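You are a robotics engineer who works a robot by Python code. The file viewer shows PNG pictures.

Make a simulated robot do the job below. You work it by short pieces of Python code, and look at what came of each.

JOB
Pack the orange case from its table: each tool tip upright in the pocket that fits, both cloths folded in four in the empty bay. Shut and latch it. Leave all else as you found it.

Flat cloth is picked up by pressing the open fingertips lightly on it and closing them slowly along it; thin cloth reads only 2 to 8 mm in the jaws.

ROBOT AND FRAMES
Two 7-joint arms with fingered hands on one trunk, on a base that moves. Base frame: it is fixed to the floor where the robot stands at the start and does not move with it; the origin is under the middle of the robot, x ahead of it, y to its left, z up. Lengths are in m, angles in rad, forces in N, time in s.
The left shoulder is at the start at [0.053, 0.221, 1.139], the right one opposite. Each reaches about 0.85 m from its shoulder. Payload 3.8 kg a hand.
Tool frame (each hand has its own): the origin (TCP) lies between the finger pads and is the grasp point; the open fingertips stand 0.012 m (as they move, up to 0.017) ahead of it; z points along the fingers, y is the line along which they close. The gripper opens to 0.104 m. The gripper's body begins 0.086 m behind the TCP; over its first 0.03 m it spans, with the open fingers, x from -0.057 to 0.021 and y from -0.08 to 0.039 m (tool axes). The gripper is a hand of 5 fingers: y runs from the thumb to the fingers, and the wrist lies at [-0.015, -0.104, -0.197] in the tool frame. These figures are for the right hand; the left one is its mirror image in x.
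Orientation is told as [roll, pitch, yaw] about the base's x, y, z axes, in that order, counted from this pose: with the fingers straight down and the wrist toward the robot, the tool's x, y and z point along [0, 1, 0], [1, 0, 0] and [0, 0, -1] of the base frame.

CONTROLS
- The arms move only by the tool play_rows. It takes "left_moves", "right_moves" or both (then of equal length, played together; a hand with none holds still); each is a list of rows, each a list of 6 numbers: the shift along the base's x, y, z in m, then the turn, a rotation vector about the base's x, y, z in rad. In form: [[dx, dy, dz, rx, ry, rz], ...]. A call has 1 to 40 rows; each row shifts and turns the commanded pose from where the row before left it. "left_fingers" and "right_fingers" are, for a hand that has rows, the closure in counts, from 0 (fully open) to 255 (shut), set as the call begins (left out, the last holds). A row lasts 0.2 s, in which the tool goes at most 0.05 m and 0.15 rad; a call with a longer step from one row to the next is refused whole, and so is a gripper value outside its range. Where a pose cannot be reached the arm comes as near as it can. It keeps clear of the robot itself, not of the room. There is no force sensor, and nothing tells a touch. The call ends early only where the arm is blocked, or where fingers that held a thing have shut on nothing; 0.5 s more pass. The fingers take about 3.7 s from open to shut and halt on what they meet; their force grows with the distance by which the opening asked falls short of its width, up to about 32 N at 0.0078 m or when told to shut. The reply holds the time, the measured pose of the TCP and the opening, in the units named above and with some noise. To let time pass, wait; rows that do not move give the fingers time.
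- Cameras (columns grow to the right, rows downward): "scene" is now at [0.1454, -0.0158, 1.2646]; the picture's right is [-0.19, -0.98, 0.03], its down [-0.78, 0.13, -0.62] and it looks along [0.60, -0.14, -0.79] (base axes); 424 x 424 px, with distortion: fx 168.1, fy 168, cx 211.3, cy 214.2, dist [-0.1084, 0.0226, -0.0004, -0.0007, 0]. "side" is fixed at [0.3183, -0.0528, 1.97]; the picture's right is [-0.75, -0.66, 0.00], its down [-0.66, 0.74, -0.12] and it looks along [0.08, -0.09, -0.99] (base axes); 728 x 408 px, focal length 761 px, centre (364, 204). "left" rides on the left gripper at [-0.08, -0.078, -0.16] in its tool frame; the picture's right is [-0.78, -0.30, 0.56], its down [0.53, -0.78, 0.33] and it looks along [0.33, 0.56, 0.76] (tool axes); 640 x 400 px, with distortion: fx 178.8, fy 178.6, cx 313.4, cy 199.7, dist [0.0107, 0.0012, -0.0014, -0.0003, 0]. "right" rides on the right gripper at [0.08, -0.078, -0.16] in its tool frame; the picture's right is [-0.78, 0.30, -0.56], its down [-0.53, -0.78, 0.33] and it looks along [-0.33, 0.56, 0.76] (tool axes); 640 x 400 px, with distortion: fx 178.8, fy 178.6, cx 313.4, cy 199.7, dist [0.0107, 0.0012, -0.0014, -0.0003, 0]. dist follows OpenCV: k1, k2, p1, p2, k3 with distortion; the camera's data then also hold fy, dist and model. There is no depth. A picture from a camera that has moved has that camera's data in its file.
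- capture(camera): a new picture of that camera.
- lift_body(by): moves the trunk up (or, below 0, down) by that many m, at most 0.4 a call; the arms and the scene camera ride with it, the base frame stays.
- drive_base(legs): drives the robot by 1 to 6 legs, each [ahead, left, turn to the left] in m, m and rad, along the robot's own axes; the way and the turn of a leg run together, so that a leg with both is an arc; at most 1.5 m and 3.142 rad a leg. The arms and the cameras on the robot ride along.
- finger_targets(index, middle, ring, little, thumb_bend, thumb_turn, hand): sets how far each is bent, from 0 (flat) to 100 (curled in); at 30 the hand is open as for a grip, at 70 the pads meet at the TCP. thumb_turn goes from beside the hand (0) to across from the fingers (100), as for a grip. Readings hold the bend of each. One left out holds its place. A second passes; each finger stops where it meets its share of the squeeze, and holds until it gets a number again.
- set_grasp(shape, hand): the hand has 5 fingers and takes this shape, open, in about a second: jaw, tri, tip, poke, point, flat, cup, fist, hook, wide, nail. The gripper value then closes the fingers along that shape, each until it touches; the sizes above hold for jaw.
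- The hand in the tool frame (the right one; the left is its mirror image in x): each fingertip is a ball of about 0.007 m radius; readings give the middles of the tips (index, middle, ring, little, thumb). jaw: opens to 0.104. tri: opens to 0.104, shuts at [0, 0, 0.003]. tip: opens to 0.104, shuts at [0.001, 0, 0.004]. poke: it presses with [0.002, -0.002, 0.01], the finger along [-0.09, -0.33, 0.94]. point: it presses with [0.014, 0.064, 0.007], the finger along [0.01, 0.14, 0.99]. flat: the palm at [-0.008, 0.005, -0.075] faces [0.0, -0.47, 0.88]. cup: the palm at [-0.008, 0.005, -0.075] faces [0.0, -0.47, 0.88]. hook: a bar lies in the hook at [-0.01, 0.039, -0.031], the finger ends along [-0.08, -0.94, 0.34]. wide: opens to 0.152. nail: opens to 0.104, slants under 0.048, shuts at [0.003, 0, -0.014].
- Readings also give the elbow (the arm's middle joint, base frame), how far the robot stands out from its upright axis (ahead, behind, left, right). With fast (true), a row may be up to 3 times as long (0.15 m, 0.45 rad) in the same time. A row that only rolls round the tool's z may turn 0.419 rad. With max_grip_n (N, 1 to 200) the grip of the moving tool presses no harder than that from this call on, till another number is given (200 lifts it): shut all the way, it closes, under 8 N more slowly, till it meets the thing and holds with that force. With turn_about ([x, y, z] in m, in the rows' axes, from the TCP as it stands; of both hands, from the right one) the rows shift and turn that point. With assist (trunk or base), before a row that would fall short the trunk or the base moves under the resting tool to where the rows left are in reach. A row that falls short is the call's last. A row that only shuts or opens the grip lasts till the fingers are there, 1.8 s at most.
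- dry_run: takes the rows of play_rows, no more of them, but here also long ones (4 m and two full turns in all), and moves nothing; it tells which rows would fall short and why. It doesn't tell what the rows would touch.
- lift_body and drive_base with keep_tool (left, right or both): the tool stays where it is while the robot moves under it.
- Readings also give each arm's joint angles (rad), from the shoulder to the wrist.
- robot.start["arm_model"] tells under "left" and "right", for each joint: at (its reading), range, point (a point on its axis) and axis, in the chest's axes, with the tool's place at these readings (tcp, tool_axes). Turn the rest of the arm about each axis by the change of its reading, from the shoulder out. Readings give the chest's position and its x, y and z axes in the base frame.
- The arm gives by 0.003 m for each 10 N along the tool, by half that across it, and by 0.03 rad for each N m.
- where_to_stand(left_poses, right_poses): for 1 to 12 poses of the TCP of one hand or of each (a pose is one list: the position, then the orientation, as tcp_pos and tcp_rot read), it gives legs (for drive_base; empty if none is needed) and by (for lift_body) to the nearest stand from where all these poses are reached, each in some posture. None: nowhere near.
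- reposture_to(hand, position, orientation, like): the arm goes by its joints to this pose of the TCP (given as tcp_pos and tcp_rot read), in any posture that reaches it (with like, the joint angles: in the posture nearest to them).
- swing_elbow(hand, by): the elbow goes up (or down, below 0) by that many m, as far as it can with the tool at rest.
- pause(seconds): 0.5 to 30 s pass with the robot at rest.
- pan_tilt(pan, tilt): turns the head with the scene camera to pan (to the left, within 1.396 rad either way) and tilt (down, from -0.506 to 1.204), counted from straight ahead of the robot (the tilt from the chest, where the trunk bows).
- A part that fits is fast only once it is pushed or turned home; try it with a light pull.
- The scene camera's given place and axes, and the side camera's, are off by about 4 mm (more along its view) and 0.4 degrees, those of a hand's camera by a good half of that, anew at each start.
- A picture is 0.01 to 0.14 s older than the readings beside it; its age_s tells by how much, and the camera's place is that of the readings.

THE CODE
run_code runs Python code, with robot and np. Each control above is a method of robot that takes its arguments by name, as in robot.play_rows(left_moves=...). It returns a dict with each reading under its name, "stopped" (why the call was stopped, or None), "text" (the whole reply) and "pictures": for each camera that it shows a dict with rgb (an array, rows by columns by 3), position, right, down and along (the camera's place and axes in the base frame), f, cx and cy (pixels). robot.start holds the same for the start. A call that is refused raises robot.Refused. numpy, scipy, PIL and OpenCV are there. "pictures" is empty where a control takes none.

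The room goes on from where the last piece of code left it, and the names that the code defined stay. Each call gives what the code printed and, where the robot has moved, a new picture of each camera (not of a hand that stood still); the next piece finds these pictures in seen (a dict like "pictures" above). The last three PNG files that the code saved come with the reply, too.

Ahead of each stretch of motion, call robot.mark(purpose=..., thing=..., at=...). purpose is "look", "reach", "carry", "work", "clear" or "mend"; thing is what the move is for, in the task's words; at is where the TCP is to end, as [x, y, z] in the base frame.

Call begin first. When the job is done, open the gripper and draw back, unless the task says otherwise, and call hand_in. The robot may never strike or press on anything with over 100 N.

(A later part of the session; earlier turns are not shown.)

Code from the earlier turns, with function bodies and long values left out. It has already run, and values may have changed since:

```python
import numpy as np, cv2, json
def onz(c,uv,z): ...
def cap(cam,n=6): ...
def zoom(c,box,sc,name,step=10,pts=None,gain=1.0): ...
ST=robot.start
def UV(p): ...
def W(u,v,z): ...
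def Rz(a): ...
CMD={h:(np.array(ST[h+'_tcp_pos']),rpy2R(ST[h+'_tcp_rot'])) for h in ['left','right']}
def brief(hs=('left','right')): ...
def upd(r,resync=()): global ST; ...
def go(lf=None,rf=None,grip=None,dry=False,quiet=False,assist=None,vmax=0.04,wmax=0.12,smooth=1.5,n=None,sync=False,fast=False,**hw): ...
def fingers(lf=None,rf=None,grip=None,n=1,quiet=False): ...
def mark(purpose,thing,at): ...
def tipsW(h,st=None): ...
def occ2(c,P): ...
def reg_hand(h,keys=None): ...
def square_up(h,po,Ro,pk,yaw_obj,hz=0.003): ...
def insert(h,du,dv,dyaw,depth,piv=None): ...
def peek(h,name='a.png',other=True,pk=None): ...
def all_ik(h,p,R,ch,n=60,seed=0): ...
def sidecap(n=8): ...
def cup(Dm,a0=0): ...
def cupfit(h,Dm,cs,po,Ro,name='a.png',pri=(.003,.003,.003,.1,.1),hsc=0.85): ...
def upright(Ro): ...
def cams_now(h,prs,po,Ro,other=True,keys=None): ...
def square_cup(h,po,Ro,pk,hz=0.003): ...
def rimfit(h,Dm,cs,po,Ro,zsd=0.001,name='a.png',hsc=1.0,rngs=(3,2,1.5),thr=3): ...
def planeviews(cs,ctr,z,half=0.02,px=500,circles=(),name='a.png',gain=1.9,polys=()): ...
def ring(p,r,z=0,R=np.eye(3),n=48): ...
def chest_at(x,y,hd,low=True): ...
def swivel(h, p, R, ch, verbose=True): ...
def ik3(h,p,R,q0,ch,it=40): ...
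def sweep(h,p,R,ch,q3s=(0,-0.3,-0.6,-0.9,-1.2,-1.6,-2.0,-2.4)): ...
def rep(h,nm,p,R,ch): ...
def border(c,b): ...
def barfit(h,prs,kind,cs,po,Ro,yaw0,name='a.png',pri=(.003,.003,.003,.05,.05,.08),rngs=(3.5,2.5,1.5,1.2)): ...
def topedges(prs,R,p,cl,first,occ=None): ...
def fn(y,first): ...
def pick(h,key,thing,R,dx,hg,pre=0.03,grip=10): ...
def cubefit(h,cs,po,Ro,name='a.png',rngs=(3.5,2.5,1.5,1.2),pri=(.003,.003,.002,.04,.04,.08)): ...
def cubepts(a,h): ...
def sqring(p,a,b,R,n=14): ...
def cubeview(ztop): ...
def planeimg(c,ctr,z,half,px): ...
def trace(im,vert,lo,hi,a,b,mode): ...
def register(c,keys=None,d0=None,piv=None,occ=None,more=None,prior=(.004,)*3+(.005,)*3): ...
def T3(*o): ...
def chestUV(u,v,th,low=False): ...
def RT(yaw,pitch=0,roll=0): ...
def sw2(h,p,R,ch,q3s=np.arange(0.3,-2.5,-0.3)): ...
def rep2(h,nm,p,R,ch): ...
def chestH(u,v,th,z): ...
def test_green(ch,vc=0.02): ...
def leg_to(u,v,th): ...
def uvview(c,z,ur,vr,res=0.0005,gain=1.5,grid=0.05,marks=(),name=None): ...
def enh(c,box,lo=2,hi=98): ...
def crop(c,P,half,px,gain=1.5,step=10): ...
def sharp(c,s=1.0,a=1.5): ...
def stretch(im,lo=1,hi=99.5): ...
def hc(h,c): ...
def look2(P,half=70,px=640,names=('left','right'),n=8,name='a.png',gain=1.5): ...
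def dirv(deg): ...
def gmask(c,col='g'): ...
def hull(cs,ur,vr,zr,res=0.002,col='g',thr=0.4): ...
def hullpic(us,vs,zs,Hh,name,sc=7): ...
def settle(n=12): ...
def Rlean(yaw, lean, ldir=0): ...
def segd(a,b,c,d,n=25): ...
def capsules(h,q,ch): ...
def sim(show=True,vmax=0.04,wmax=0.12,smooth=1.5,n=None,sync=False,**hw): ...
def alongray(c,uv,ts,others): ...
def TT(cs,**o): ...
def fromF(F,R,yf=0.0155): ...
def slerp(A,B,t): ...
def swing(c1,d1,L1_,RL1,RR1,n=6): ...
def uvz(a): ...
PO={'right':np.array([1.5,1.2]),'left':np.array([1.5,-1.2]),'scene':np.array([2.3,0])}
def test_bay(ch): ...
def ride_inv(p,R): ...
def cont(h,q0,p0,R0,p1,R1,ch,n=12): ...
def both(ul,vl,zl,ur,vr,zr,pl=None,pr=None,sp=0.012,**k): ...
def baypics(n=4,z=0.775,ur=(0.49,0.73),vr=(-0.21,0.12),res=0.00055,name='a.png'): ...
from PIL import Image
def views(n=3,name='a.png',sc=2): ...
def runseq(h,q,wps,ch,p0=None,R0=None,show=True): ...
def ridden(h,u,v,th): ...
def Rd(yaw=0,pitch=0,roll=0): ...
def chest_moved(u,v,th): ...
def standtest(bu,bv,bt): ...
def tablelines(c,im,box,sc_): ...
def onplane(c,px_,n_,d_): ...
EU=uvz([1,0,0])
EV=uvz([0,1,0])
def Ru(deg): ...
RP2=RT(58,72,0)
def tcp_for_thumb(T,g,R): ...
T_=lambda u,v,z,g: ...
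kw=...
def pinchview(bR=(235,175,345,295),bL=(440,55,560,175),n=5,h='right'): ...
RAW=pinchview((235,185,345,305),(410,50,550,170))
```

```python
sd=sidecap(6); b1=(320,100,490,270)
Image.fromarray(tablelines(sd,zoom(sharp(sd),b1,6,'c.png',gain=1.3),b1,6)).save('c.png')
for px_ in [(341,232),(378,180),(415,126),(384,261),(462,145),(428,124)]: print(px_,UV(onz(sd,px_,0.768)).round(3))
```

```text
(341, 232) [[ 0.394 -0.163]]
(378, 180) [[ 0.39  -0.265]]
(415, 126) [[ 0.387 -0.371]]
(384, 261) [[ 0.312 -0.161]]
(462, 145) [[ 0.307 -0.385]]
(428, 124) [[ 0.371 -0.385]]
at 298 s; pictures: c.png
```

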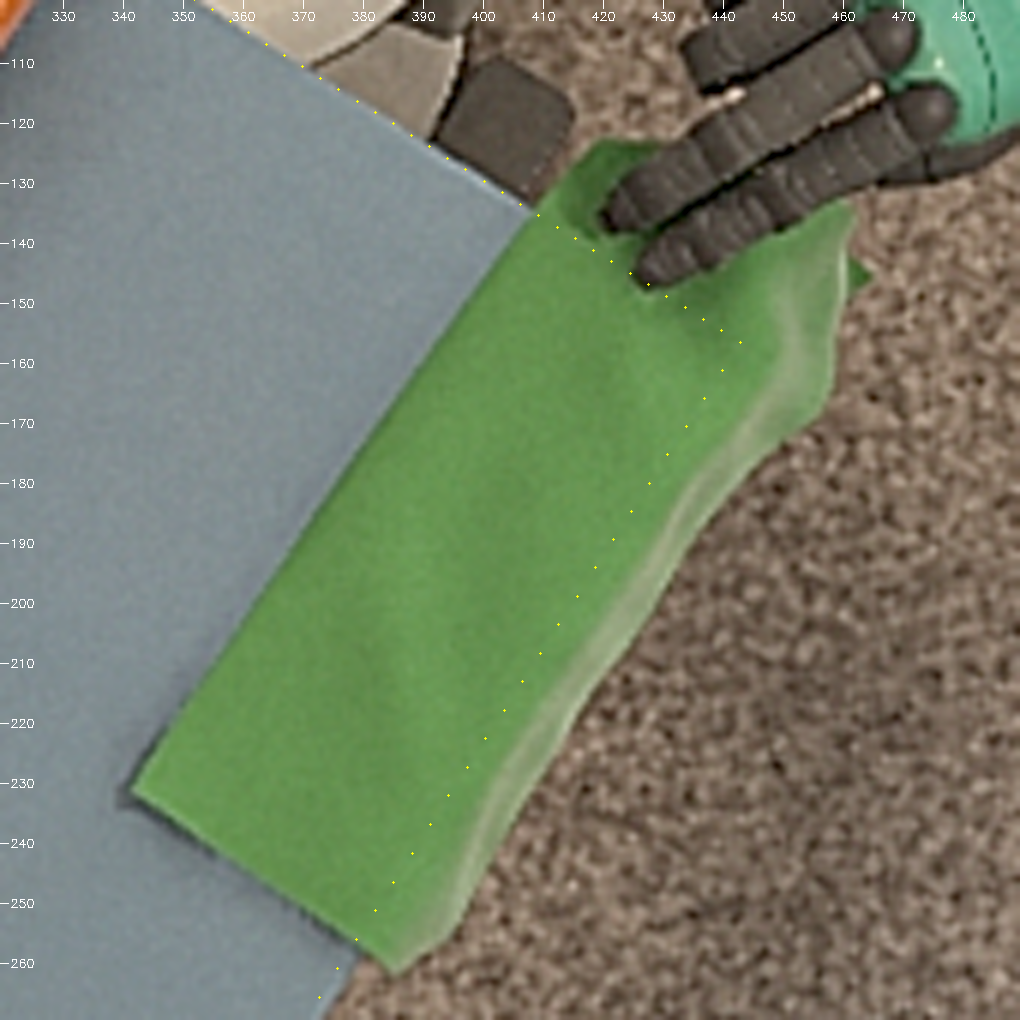

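```python
mark('work','green cloth',W(0.362,-0.20,0.79))
kw=dict(right=[(W(0.362,-0.364,0.80),Ru(-12)@RP2,0.014),(W(0.363,-0.335,0.833),Ru(-35)@RP2,0.018),(W(0.360,-0.285,0.846),Ru(-60)@RP2,0.018)])
sim(**kw)
sim(right=kw['right']+[(W(0.36,-0.235,0.825),Ru(-80)@RP2,0.018),(W(0.362,-0.195,0.79),Ru(-95)@RP2,0.018)])
go(**kw)
RAW=views(3,'a.png')
ims=[tablelines(RAW['side'],zoom(sharp(RAW['side']),(320,100,500,280),4,'c.png',gain=1.3),(320,100,500,280),4), zoom(sharp(RAW['scene']),(155,150,245,240),8,'c.png',gain=1.3)]
Image.fromarray(np.hstack(ims)).save('c.png')
```

```text
right N 11 err 0.0000 q [ 1.95  0.84 -2.17  1.82 -1.78  0.1   2.82] elbow [ 0.06 -0.64] 1.14 wrist [ 0.26 -0.42] 1.0
arm-arm (0.183, 10, 'fing', 'fing') left max v 0.201 lowest over table (0.845, 5, 'right', 'palm')
right N 17 err 0.0000 q [ 1.65  0.34 -1.82  1.54 -2.18  0.91  2.95] elbow [ 0.13 -0.51] 1.08 wrist [ 0.26 -0.22] 0.99
arm-arm (0.078, 16, 'fing', 'palm') left max v 0.201 lowest over table (0.819, 16, 'right', 'palm')
right tcp [ 0.4015 -0.2256  0.8449] uv [ 0.3613 -0.2856] rpy [-28.4 -14.6  89.2] err mm [ 1.3 -0.4 -1.1] gap 0.0 elb [ 0.157  -0.634   1.1089] v=-0.651 q [1.772, 0.904, -1.95, 1.824, -1.745, 0.206, 2.674]
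t 300.7 chest [-0.1602, -0.2527, 1.1221] base [-0.1819, -0.2551, 0.189] stopped: None
at 301 s; pictures: scene, right, side, a.png, c.png
```

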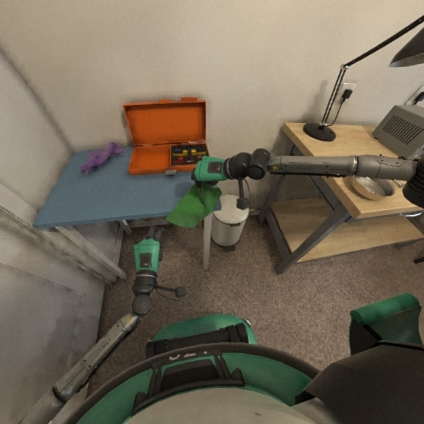

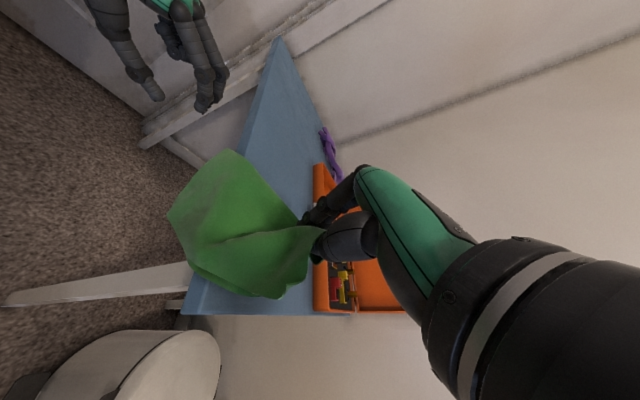

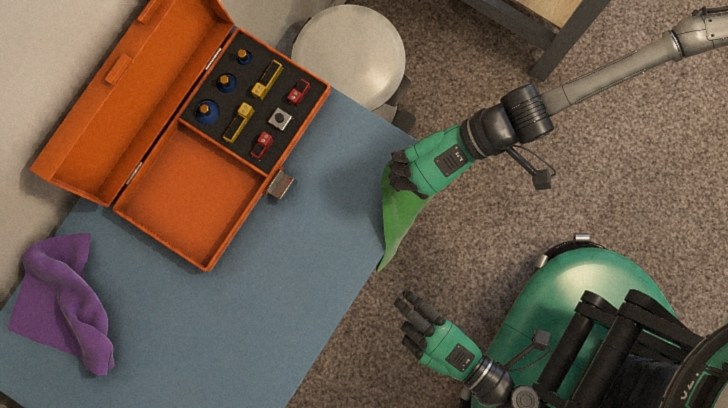

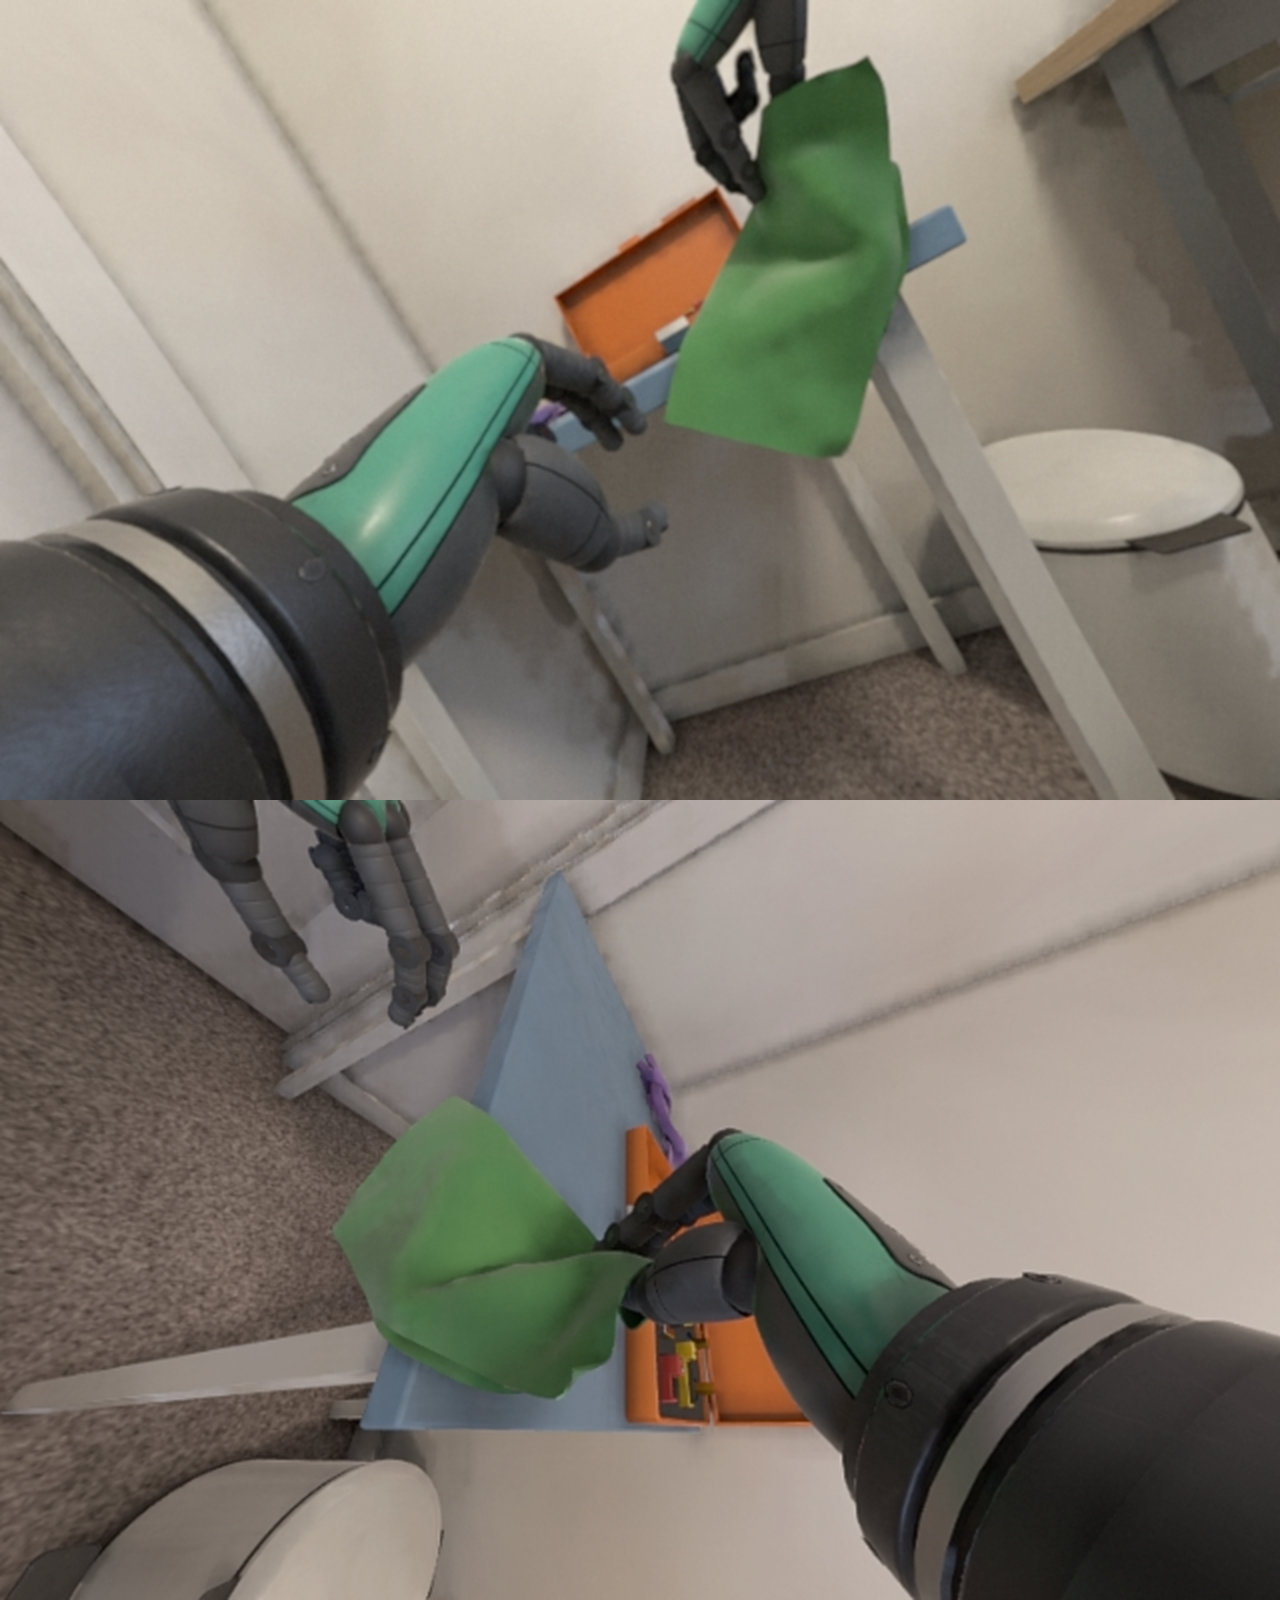

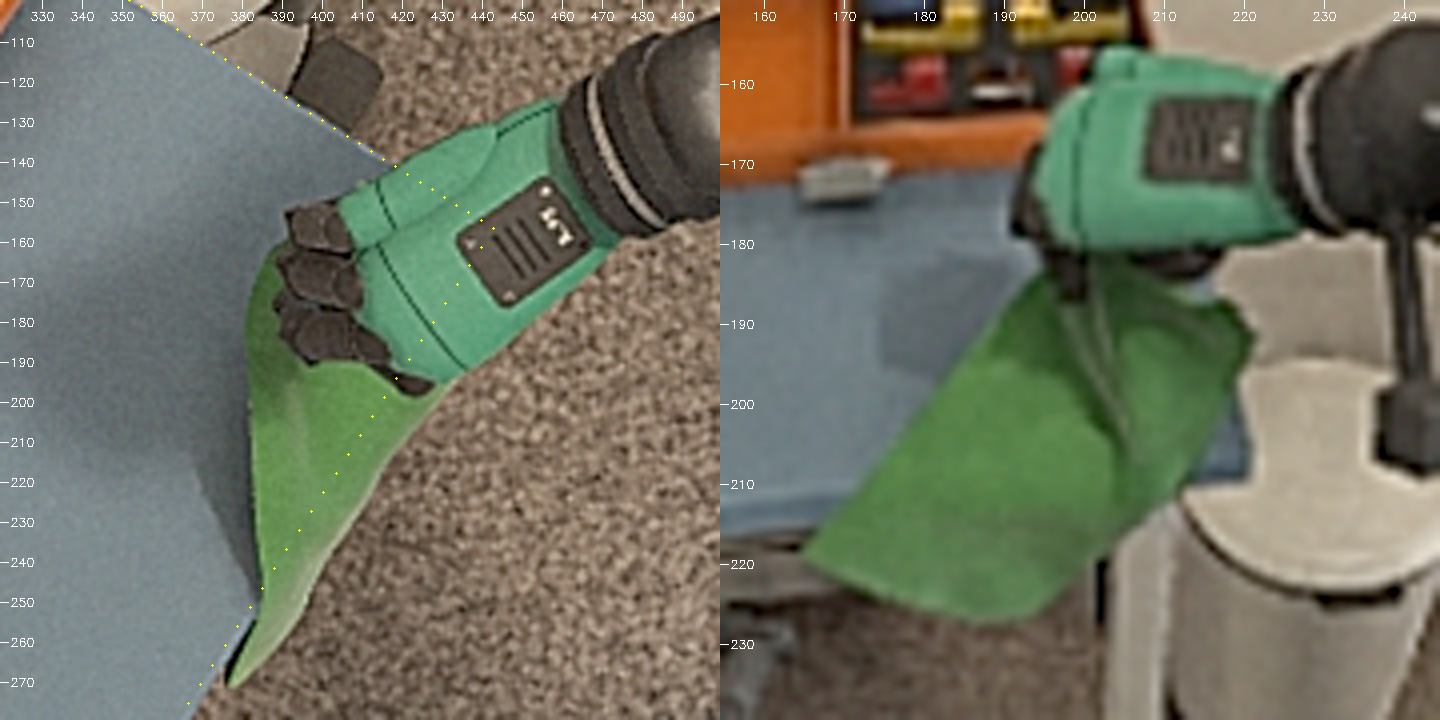

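```python
def standtest(bu,bv,bt):
    ch=chest_moved(bu,bv,bt); print('base',bu,bv,bt)
    x,y,hd=ST['robot x, y, heading']; Rr=Rz(np.radians(9+bt)-hd)
    pa,Ra=ridden('right',bu,bv,bt); print('   right rides to',UV(pa).round(3),' left',UV(ridden('left',bu,bv,bt)[0]).round(3))
    runseq('right',np.array(ST['right_joint angles']),[('hang',W(0.60,-0.03,1.0),Ru(-70)@RP2),('mid',W(0.64,-0.12,0.92),Ru(-50)@RP2),('out',W(0.655,-0.20,0.86),Ru(-35)@RP2),('top',W(0.655,-0.13,0.845),Ru(-65)@RP2),('end',W(0.655,-0.06,0.79),Ru(-95)@RP2)],ch,pa,Ra)
for b_ in [(0.03,-0.12,13),(0.03,-0.12,22),(0.0,-0.12,8)]: standtest(*b_)
```

```text
base 0.03 -0.12 13
   right rides to [ 0.611 -0.068]  left [0.457 0.06 ]
   r hang    err 0.000 0.00 q [ 1.46  0.68 -1.09  1.9  -2.12  1.16  2.96] elb [ 0.41 -0.43] 1.06 wr [ 0.5  -0.13] 1.17 wr_ch [ 0.41 -0.11  0.12] el_ch [ 0.28 -0.38 -0.01]
   r mid     err 0.000 0.00 q [ 1.09  1.06 -1.    1.91 -1.83  0.49  2.65] elb [ 0.33 -0.53] 1.03 wr [ 0.54 -0.27] 1.04 wr_ch [ 0.44 -0.26  0.  ] el_ch [ 0.19 -0.46 -0.06]
   r out     err 0.000 0.00 q [ 0.52  1.05 -0.53  1.71 -0.83  0.44  1.53] elb [ 0.27 -0.55] 0.97 wr [ 0.55 -0.38] 0.94 wr_ch [ 0.45 -0.37 -0.1 ] el_ch [ 0.14 -0.47 -0.12]
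   r top     err 0.000 0.00 q [ 1.16  0.96 -1.17  1.8  -2.03  0.62  2.66] elb [ 0.35 -0.51] 1.02 wr [ 0.55 -0.25] 1.01 wr_ch [ 0.47 -0.24 -0.03] el_ch [ 0.22 -0.45 -0.06]
   r end     err 0.000 0.00 q [ 1.32  0.49 -1.37  1.5  -2.38  1.11  2.76] elb [ 0.41 -0.38] 1.01 wr [ 0.55 -0.08] 0.99 wr_ch [ 0.51 -0.08 -0.05] el_ch [ 0.3  -0.33 -0.06]
base 0.03 -0.12 22
   right rides to [0.595 0.022]  left [0.423 0.124]
   r hang    err 0.000 0.00 q [ 1.27  0.87 -0.86  2.05 -2.16  1.24  2.98] elb [ 0.43 -0.43] 1.04 wr [ 0.5  -0.13] 1.17 wr_ch [ 0.39 -0.18  0.12] el_ch [ 0.24 -0.43 -0.04]
   r mid     err 0.000 0.00 q [ 0.81  1.33 -0.77  2.05 -1.84  0.4   2.74] elb [ 0.34 -0.54] 1.06 wr [ 0.54 -0.27] 1.04 wr_ch [ 0.4  -0.33 -0.01] el_ch [ 0.12 -0.5  -0.05]
   r out     err 0.000 0.00 q [-0.02  1.2  -0.06  1.82 -0.56  0.39  1.32] elb [ 0.28 -0.55] 1.0 wr [ 0.55 -0.38] 0.94 wr_ch [ 0.39 -0.43 -0.11] el_ch [ 0.07 -0.49 -0.11]
   r top     err 0.000 0.00 q [ 0.97  1.22 -1.01  1.94 -2.07  0.56  2.76] elb [ 0.36 -0.51] 1.04 wr [ 0.55 -0.25] 1.01 wr_ch [ 0.43 -0.31 -0.04] el_ch [ 0.15 -0.49 -0.06]
   r end     err 0.000 0.00 q [ 1.18  0.71 -1.2   1.67 -2.44  1.18  2.8 ] elb [ 0.42 -0.39] 0.99 wr [ 0.55 -0.08] 0.99 wr_ch [ 0.49 -0.16 -0.05] el_ch [ 0.26 -0.39 -0.08]
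base 0.0 -0.12 8
   right rides to [ 0.583 -0.119]  left [0.441 0.022]
   r hang    err 0.000 0.00 q [ 1.9   0.59 -1.61  1.7  -1.85  0.81  2.98] elb [ 0.36 -0.43] 1.15 wr [ 0.5  -0.13] 1.17 wr_ch [ 0.45 -0.08  0.13] el_ch [ 0.29 -0.36  0.08]
   r mid     err 0.000 0.00 q [ 1.59  0.92 -1.57  1.7  -1.49  0.31  2.47] elb [ 0.32 -0.52] 1.08 wr [ 0.54 -0.27] 1.04 wr_ch [ 0.49 -0.22  0.01] el_ch [ 0.24 -0.43  0.  ]
   r out     err 0.000 0.00 q [ 0.9   0.93 -0.9   1.5  -0.71  0.48  1.43] elb [ 0.26 -0.53] 0.98 wr [ 0.55 -0.38] 0.94 wr_ch [ 0.51 -0.33 -0.09] el_ch [ 0.2  -0.44 -0.1 ]
   r top     err 0.000 0.00 q [ 1.63  0.79 -1.72  1.57 -1.73  0.4   2.59] elb [ 0.34 -0.49] 1.08 wr [ 0.55 -0.25] 1.01 wr_ch [ 0.52 -0.2  -0.03] el_ch [ 0.27 -0.41  0.01]
   r end     err 0.000 0.00 q [ 1.68  0.28 -1.86  1.24 -2.    0.81  2.8 ] elb [ 0.38 -0.35] 1.09 wr [ 0.55 -0.08] 0.99 wr_ch [ 0.55 -0.04 -0.04] el_ch [ 0.33 -0.27  0.02]
at 301 s; pictures: none, as the robot has not moved
```

```python
BU,BV,BT=0.03,-0.12,13
pw,Rw=ride_inv(W(0.46,0.10,0.89),RT(-20,35,-8)); print(UV(pw),pw[2])
kw=dict(right=[(W(0.385,-0.262,0.90),Ru(-64)@RP2,0.022),(W(0.395,-0.245,0.97),Ru(-69)@RP2,0.022),(W(0.385,-0.245,1.015),Ru(-70)@RP2,0.018)],
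        left=[(W(0.225,-0.10,0.81),None,0.03),(pw,Rw,0.03)])
sim(**kw)
ch=chest_moved(BU,BV,BT)
```

```text
[ 0.2449 -0.091 ] 0.89
right N 11 err 0.0000 q [ 2.09  0.72 -1.8   1.72 -1.49  0.67  2.66] elbow [ 0.08 -0.61] 1.19 wrist [ 0.28 -0.35] 1.18
left N 11 err 0.0000 q [ 0.55  1.37 -0.79  2.34  0.22 -0.27  1.1 ] elbow [-0.13  0.28] 1.05 wrist [0.1  0.05] 0.99
arm-arm (0.164, 10, 'fing', 'fing') left max v 0.359 lowest over table (0.886, 0, 'right', 'palm')
at 301 s; pictures: none, as the robot has not moved
```

```python
BU,BV,BT=0.03,-0.14,13
def after_drive(p):
    x,y,hd=ST['robot x, y, heading']; Rr=Rz(np.radians(9+BT)-hd); return W(BU,BV,0)+Rr@(p-np.array([x,y,0]))
for tgt,Rt in [(W(0.55,0.12,0.90),RT(5,25,-12)),(W(0.53,0.10,0.88),RT(8,30,-8))]:
    pw,Rw=ride_inv(tgt,Rt); print(UV(pw),pw[2])
    kw['left']=[(W(0.235,-0.11,0.82),slerp(CMD['left'][1],Rw,0.5),0.03),(pw,Rw,0.03)]
    out=sim(**kw); print('elbow after drive',UV(after_drive(out[-1]['left']['elbow'][0])).round(3))
```

```text
[ 0.341  -0.0692] 0.9
right N 11 err 0.0000 q [ 2.09  0.72 -1.8   1.72 -1.49  0.67  2.66] elbow [ 0.08 -0.61] 1.19 wrist [ 0.28 -0.35] 1.18
left N 11 err 0.0000 q [ 0.63  0.9  -0.6   2.15  0.44 -0.9   0.87] elbow [-0.06  0.22] 0.95 wrist [0.17 0.01] 1.03
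arm-arm (0.141, 10, 'palm', 'fing') left max v 0.298 lowest over table (0.886, 0, 'right', 'palm')
elbow after drive [0.096 0.325]
[ 0.3175 -0.0849] 0.88
right N 11 err 0.0000 q [ 2.09  0.72 -1.8   1.72 -1.49  0.67  2.66] elbow [ 0.08 -0.61] 1.19 wrist [ 0.28 -0.35] 1.18
left N 11 err 0.0000 q [ 0.42  0.77 -0.55  2.25  0.07 -0.98  0.92] elbow [-0.09  0.19] 0.91 wrist [ 0.13 -0.03] 1.0
arm-arm (0.147, 10, 'palm', 'fing') left max v 0.269 lowest over table (0.886, 0, 'right', 'palm')
elbow after drive [0.074 0.291]
at 301 s; pictures: none, as the robot has not moved
```

```python
for tgt,Rt in [(W(0.58,0.09,0.87),RT(10,30,-12)),(W(0.54,0.09,0.85),RT(15,38,-10)),(W(0.57,0.11,0.86),RT(15,32,-5))]:
    pw,Rw=ride_inv(tgt,Rt); print(UV(pw),pw[2])
    kw['left']=[(W(0.25,-0.115,0.80),slerp(CMD['left'][1],Rw,0.4),0.03),(pw,Rw,0.03)]
    out=sim(**kw); print('elbow after drive',UV(after_drive(out[-1]['left']['elbow'][0])).round(3))
```

```text
[ 0.3646 -0.1044] 0.87
right N 11 err 0.0000 q [ 2.09  0.72 -1.8   1.72 -1.49  0.67  2.66] elbow [ 0.08 -0.61] 1.19 wrist [ 0.28 -0.35] 1.18
left N 11 err 0.0000 q [ 0.57  0.67 -0.64  2.05  0.08 -0.91  0.95] elbow [-0.06  0.17] 0.9 wrist [ 0.18 -0.04] 0.98
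arm-arm (0.125, 10, 'palm', 'fing') left max v 0.249 lowest over table (0.88, 8, 'left', 'palm')
elbow after drive [0.113 0.276]
[ 0.3253 -0.0967] 0.85
right N 11 err 0.0000 q [ 2.09  0.72 -1.8   1.72 -1.49  0.67  2.66] elbow [ 0.08 -0.61] 1.19 wrist [ 0.28 -0.35] 1.18
left N 11 err 0.0000 q [ 0.27  0.6  -0.57  2.17 -0.36 -0.87  1.07] elbow [-0.12  0.15] 0.87 wrist [ 0.12 -0.06] 0.94
arm-arm (0.157, 8, 'fing', 'fing') left max v 0.229 lowest over table (0.886, 0, 'right', 'palm')
elbow after drive [0.054 0.246]
[ 0.3586 -0.0829] 0.86
right N 11 err 0.0000 q [ 2.09  0.72 -1.8   1.72 -1.49  0.67  2.66] elbow [ 0.08 -0.61] 1.19 wrist [ 0.28 -0.35] 1.18
left N 11 err 0.0000 q [ 0.43  0.52 -0.55  2.08 -0.18 -1.03  0.88] elbow [-0.08  0.13] 0.87 wrist [ 0.16 -0.06] 0.97
arm-arm (0.139, 10, 'palm', 'fing') left max v 0.215 lowest over table (0.873, 8, 'left', 'palm')
elbow after drive [0.098 0.236]
at 301 s; pictures: none, as the robot has not moved
```

```python
mark('mend','green cloth',W(0.385,-0.245,1.015))
go(**kw)
RAW=views(3,'a.png')
print(UV(after_drive(np.array(ST['left_elbow']))))
```

```text
right tcp [ 0.4201 -0.1814  1.0142] uv [ 0.3866 -0.2449] rpy [-30.1  -4.7  89.3] err mm [ 1.5  0.4 -0.8] gap 0.0 elb [ 0.174  -0.5882  1.1888] v=-0.608 q [2.087, 0.719, -1.799, 1.724, -1.504, 0.668, 2.674]
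left tcp [ 0.3677 -0.0264  0.8589] uv [ 0.359  -0.0836] rpy [ -5.1 -32.2  13.1] err mm [ 0.5 -0.7 -1.1] gap 0.0354 elb [-0.0989  0.119   0.8701] v=0.133 q [0.431, 0.522, -0.559, 2.077, -0.195, -1.028, 0.892]
t 304.0 chest [-0.1603, -0.2524, 1.1224] base [-0.1819, -0.255, 0.189] stopped: None
[0.0988 0.2369]
at 305 s; pictures: scene, right, left, side, a.png
```

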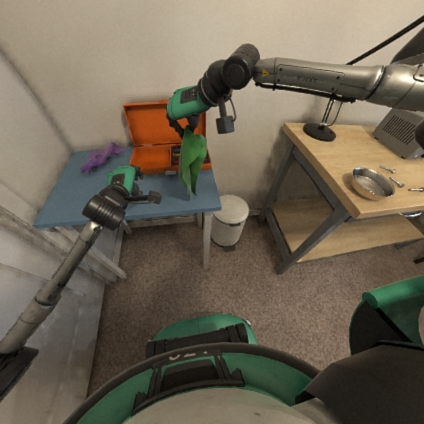

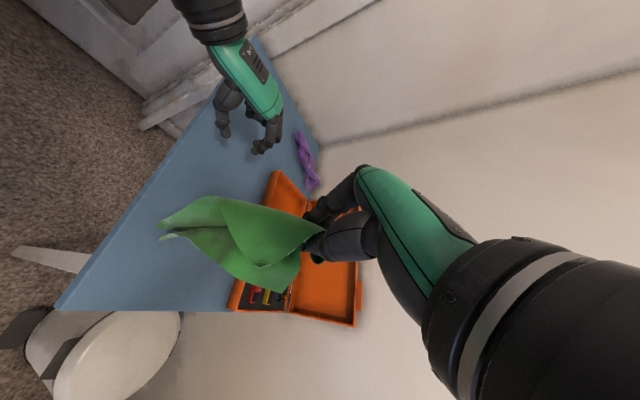

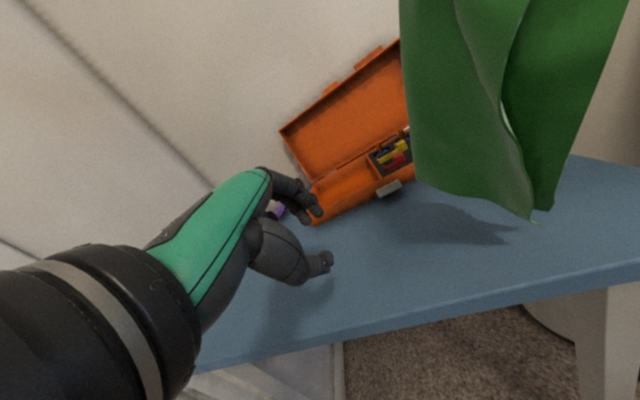

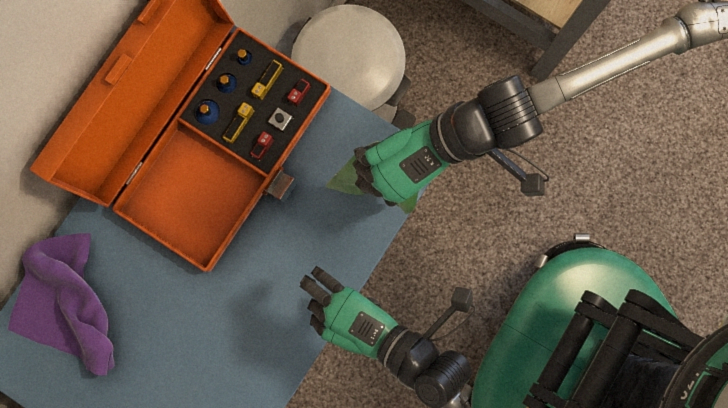

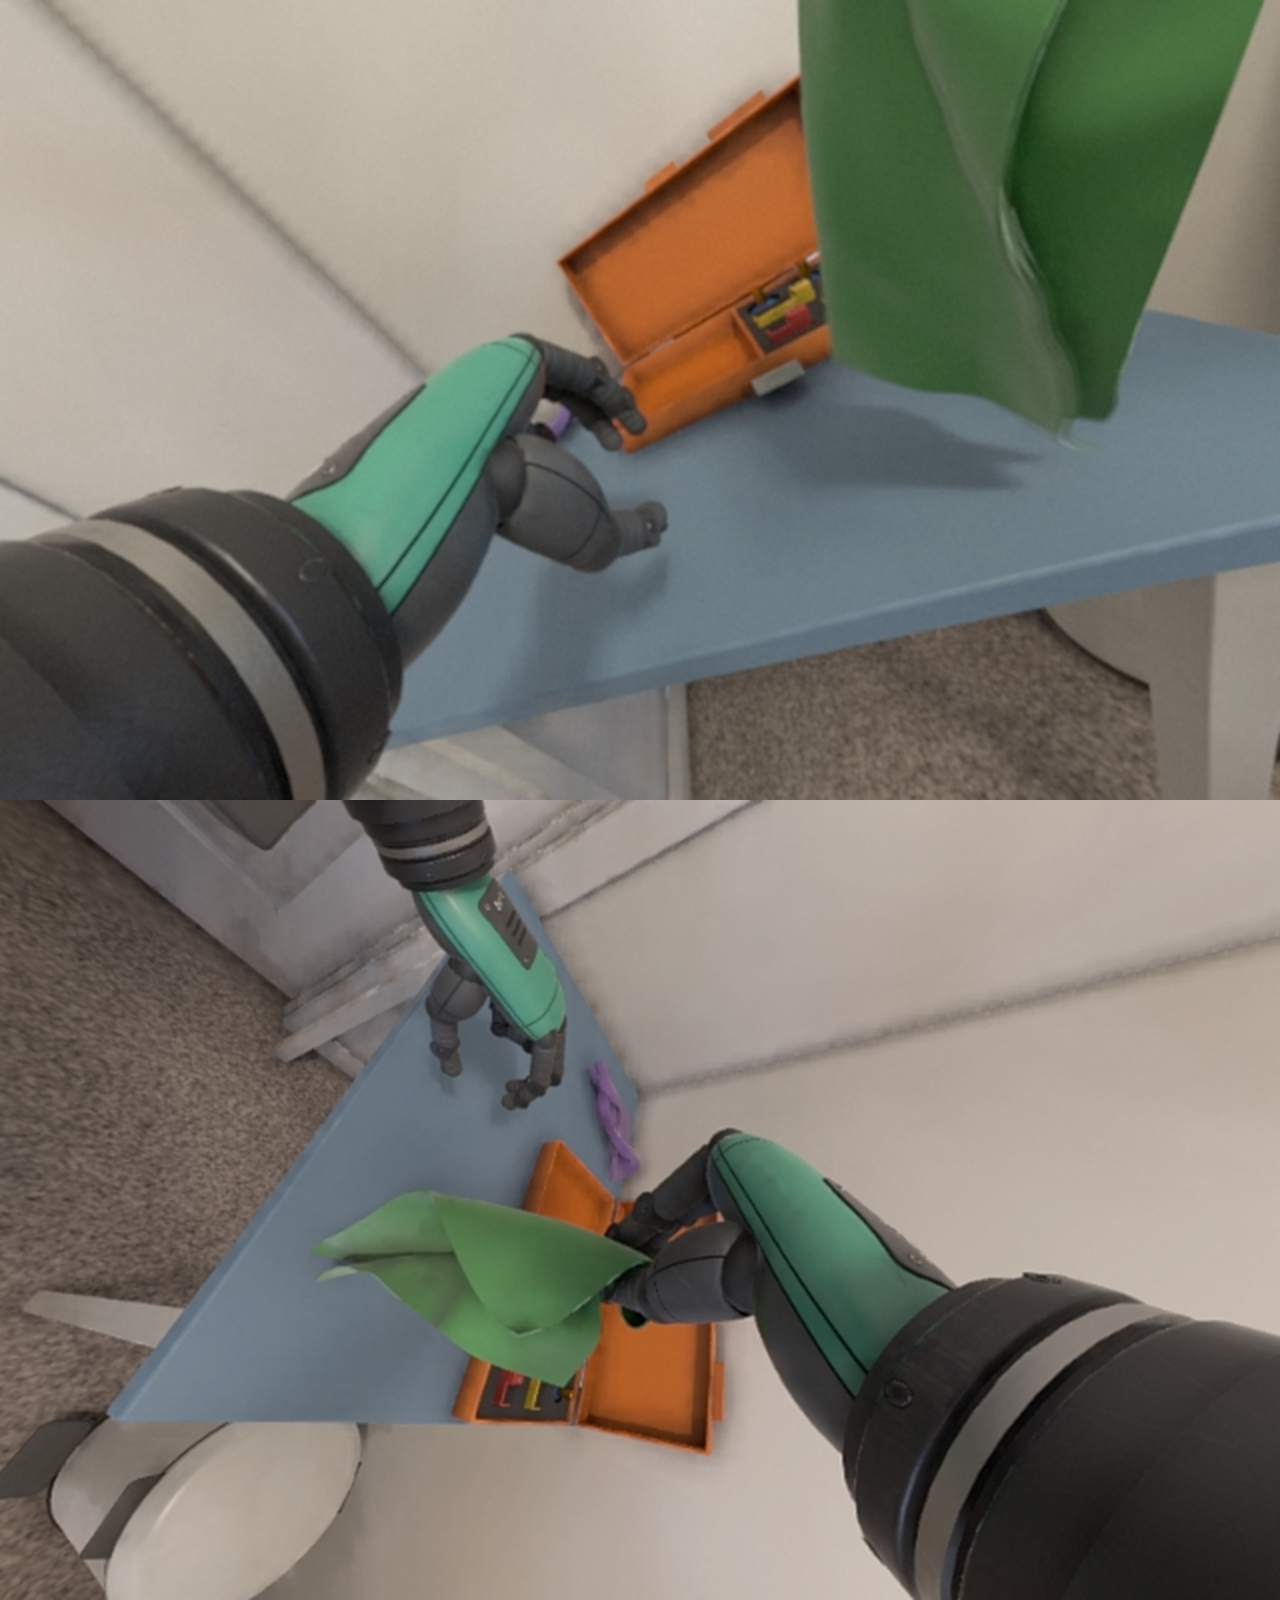

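```python
RAW=views(3,'a.png')
for nm,o in [('spine',dict(left=(416,181),side=(326,186))),('hem1',dict(left=(537,223),right=(156,225),side=(413,213))),('hem2',dict(left=(555,208),right=(158,239))),('top2',dict(right=(281,292),scene=(207,153)))]:
    p=TT(RAW,**o); print(nm,UV(p).round(3),p[2].round(3))
zoom(sharp(RAW['scene']),(160,105,230,205),10,'c.png',gain=1.4);
```

```text
[ 0.4498 -0.209 ] 0.803 [0.7, 0.5]
spine [ 0.45  -0.209] 0.803
[ 0.3249 -0.2464] 0.81 [9.6, 7.8, 5.4]
hem1 [ 0.325 -0.246] 0.81
[ 0.3518 -0.2679] 0.789 [7.9, 4.0]
hem2 [ 0.352 -0.268] 0.789
[ 0.3922 -0.3072] 0.965 [20.5, 7.3]
top2 [ 0.392 -0.307] 0.965
at 305 s; pictures: a.png, c.png
```

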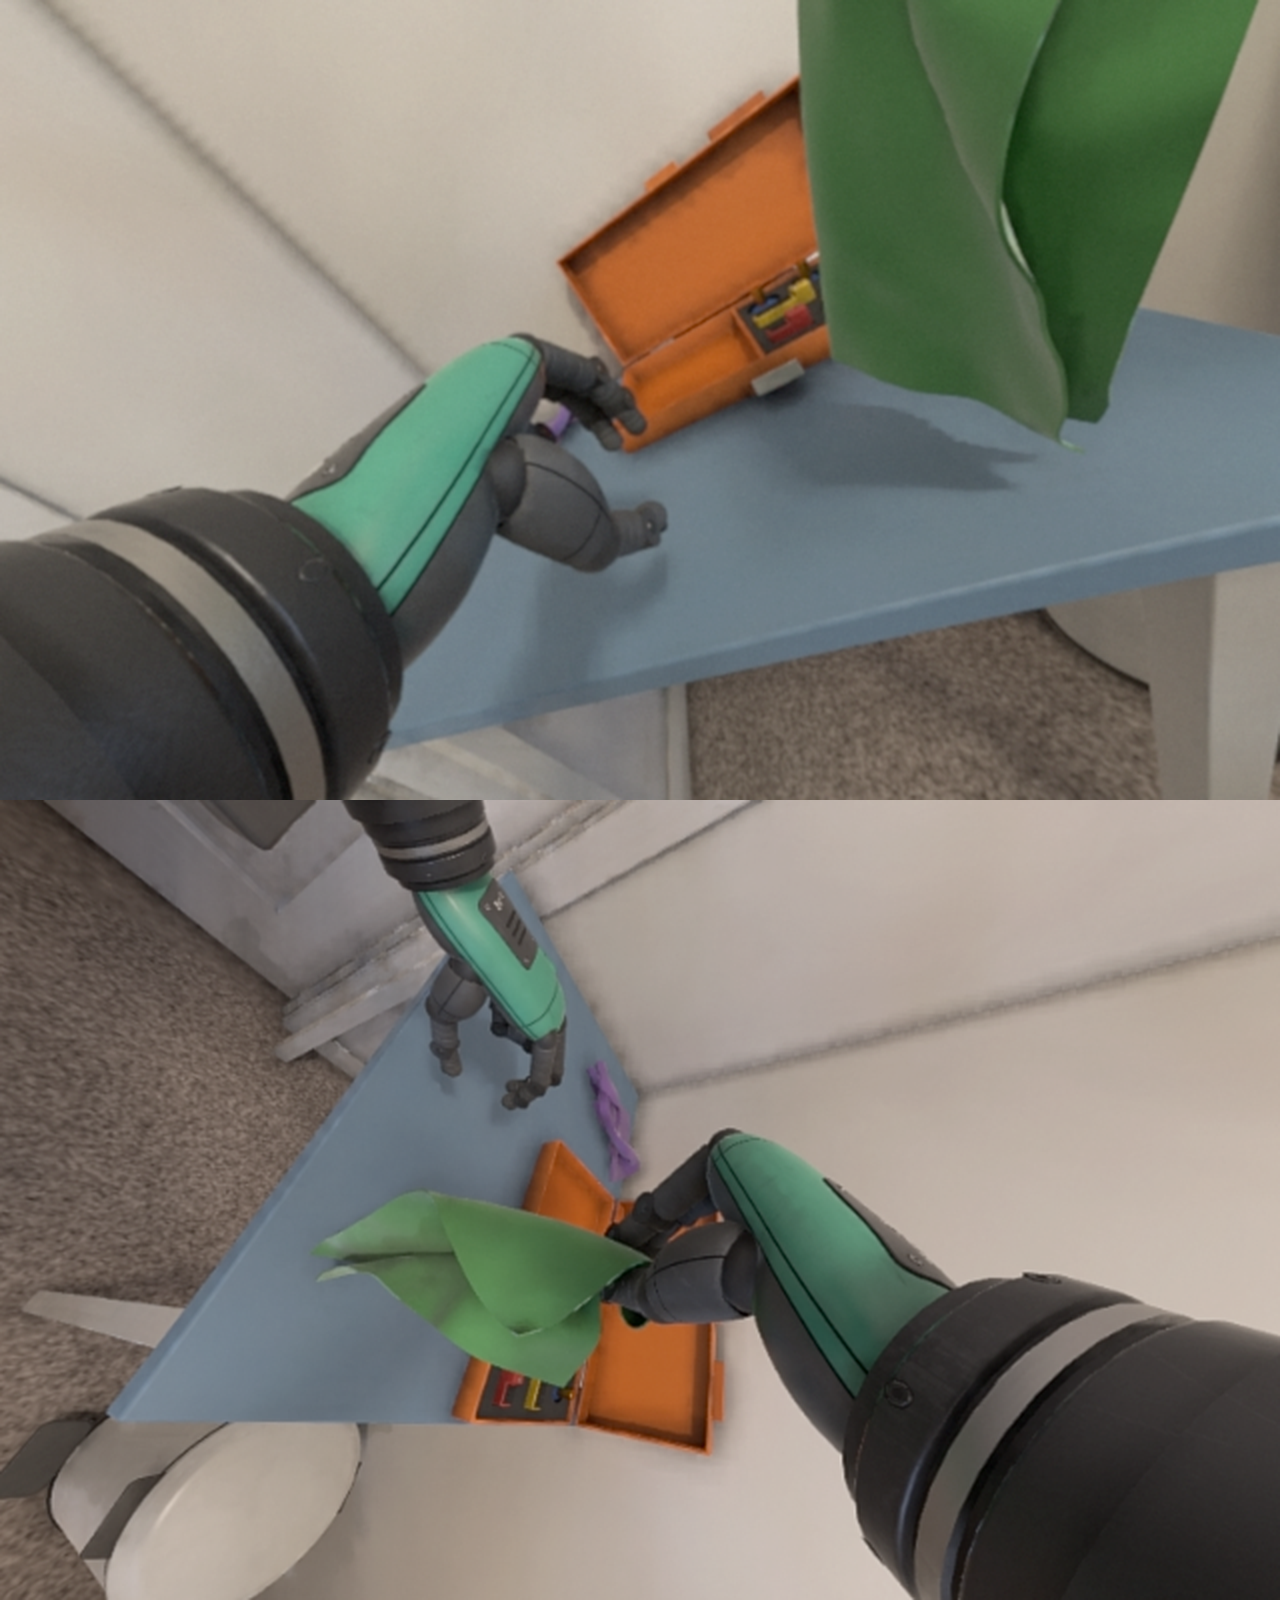

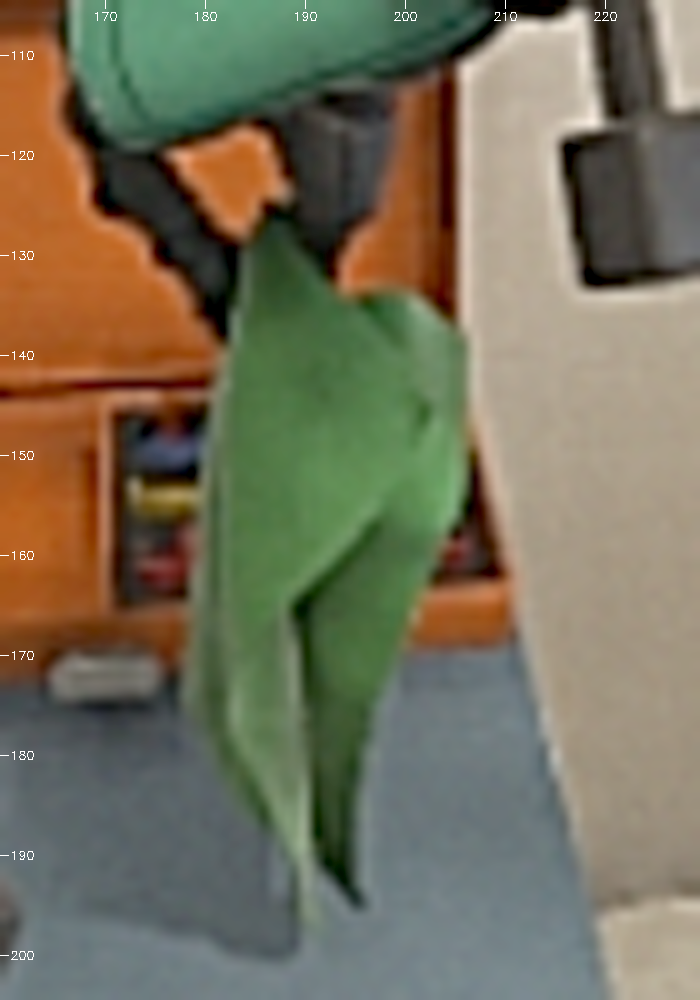

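```python
mark('carry','green cloth',W(0.60,-0.03,1.03))
RH=Rz(np.radians(-16))@Ru(-70)@RP2        # hanging pose wanted at the bay (end along u)
ph,Rh=ride_inv(W(0.605,-0.035,1.04),RH); print(UV(ph),ph[2])
kw=dict(right=[(ph,Rh,0.02)]); sim(**kw); go(**kw)
leg=leg_to(BU,BV,BT); print(leg)
r=robot.drive_base(legs=[leg]); upd(r,resync=['left','right']); print(r['stopped']); brief()
print(UV(np.r_[ST['robot x, y, heading'][:2],0]), np.degrees(ST['robot x, y, heading'][2])-9)
```

```text
[ 0.3649 -0.2318] 1.04
right N 6 err 0.0000 q [ 1.2   0.23 -0.65  1.84 -2.64  1.65  2.95] elbow [ 0.11 -0.48] 0.98 wrist [ 0.23 -0.28] 1.21
arm-arm (0.127, 5, 'cam', 'cam') left max v 0.211 lowest over table (0.884, 5, 'left', 'palm')
right tcp [ 0.3982 -0.1726  1.0385] uv [ 0.3663 -0.2328] rpy [-29.9  -4.4  62.4] err mm [ 1.5 -0.7 -1.5] gap 0.0 elb [ 0.1869 -0.4781  0.9981] v=-0.501 q [1.244, 0.29, -0.721, 1.834, -2.574, 1.611, 3.005]
t 307.1 chest [-0.1605, -0.2525, 1.1231] base [-0.1819, -0.2551, 0.189] stopped: None
[0.2586655522960476, 0.05068035329462521, 0.19497243543875248]
None
left tcp [0.5485 0.1976 0.8595] uv [0.5727 0.1094] rpy [ -5.1 -32.4  24.3] err mm [0. 0. 0.] gap 0.0354 elb [0.0621 0.249  0.8699] v=0.236 q [0.429, 0.522, -0.559, 2.075, -0.199, -1.023, 0.894]
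right tcp [0.6055 0.0598 1.0396] uv [ 0.6074 -0.0357] rpy [-30.   -4.4  73.7] err mm [0. 0. 0.] gap 0.0 elb [ 0.4589 -0.28    0.999 ] v=-0.348 q [1.246, 0.29, -0.721, 1.834, -2.573, 1.611, 3.005]
t 310.1 chest [0.0733, -0.1272, 1.1233] base [0.054, -0.1334, 0.377] stopped: None
[ 0.0325 -0.1402] 12.600508876432034
at 310 s; pictures: scene, right, left, side
```

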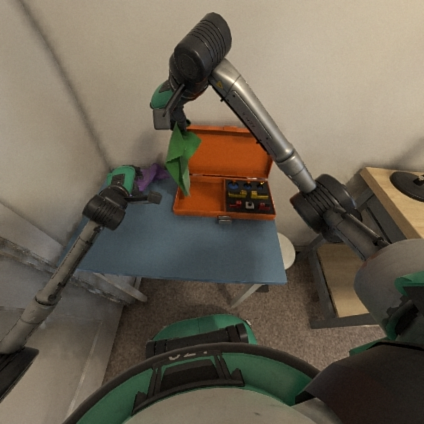

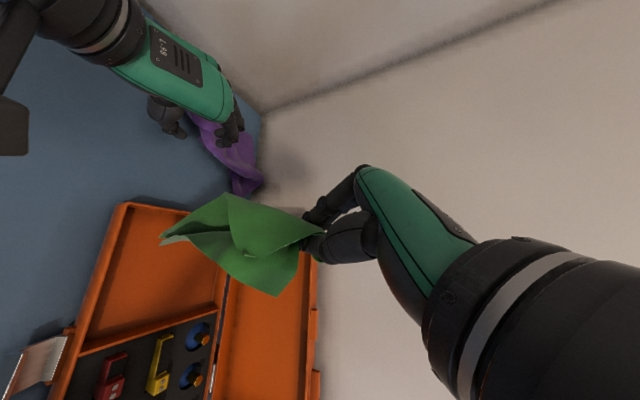

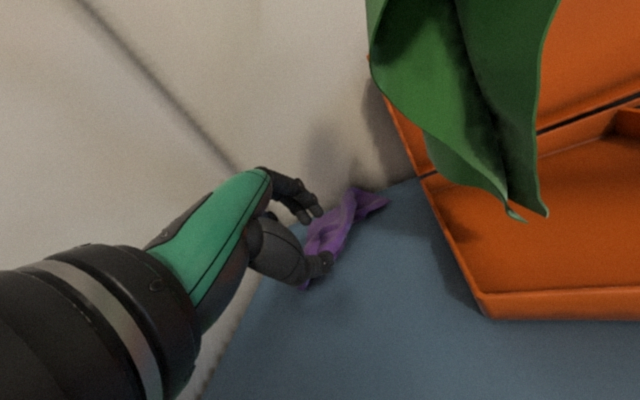

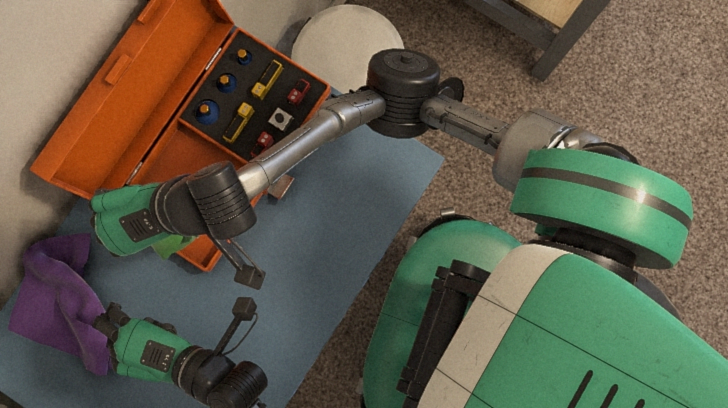

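```python
RAW=views(3,'a.png')
zoom(sharp(RAW['scene']),(140,110,230,230),9,'c.png',gain=1.4);
```

```text
at 312 s; pictures: a.png, c.png
```

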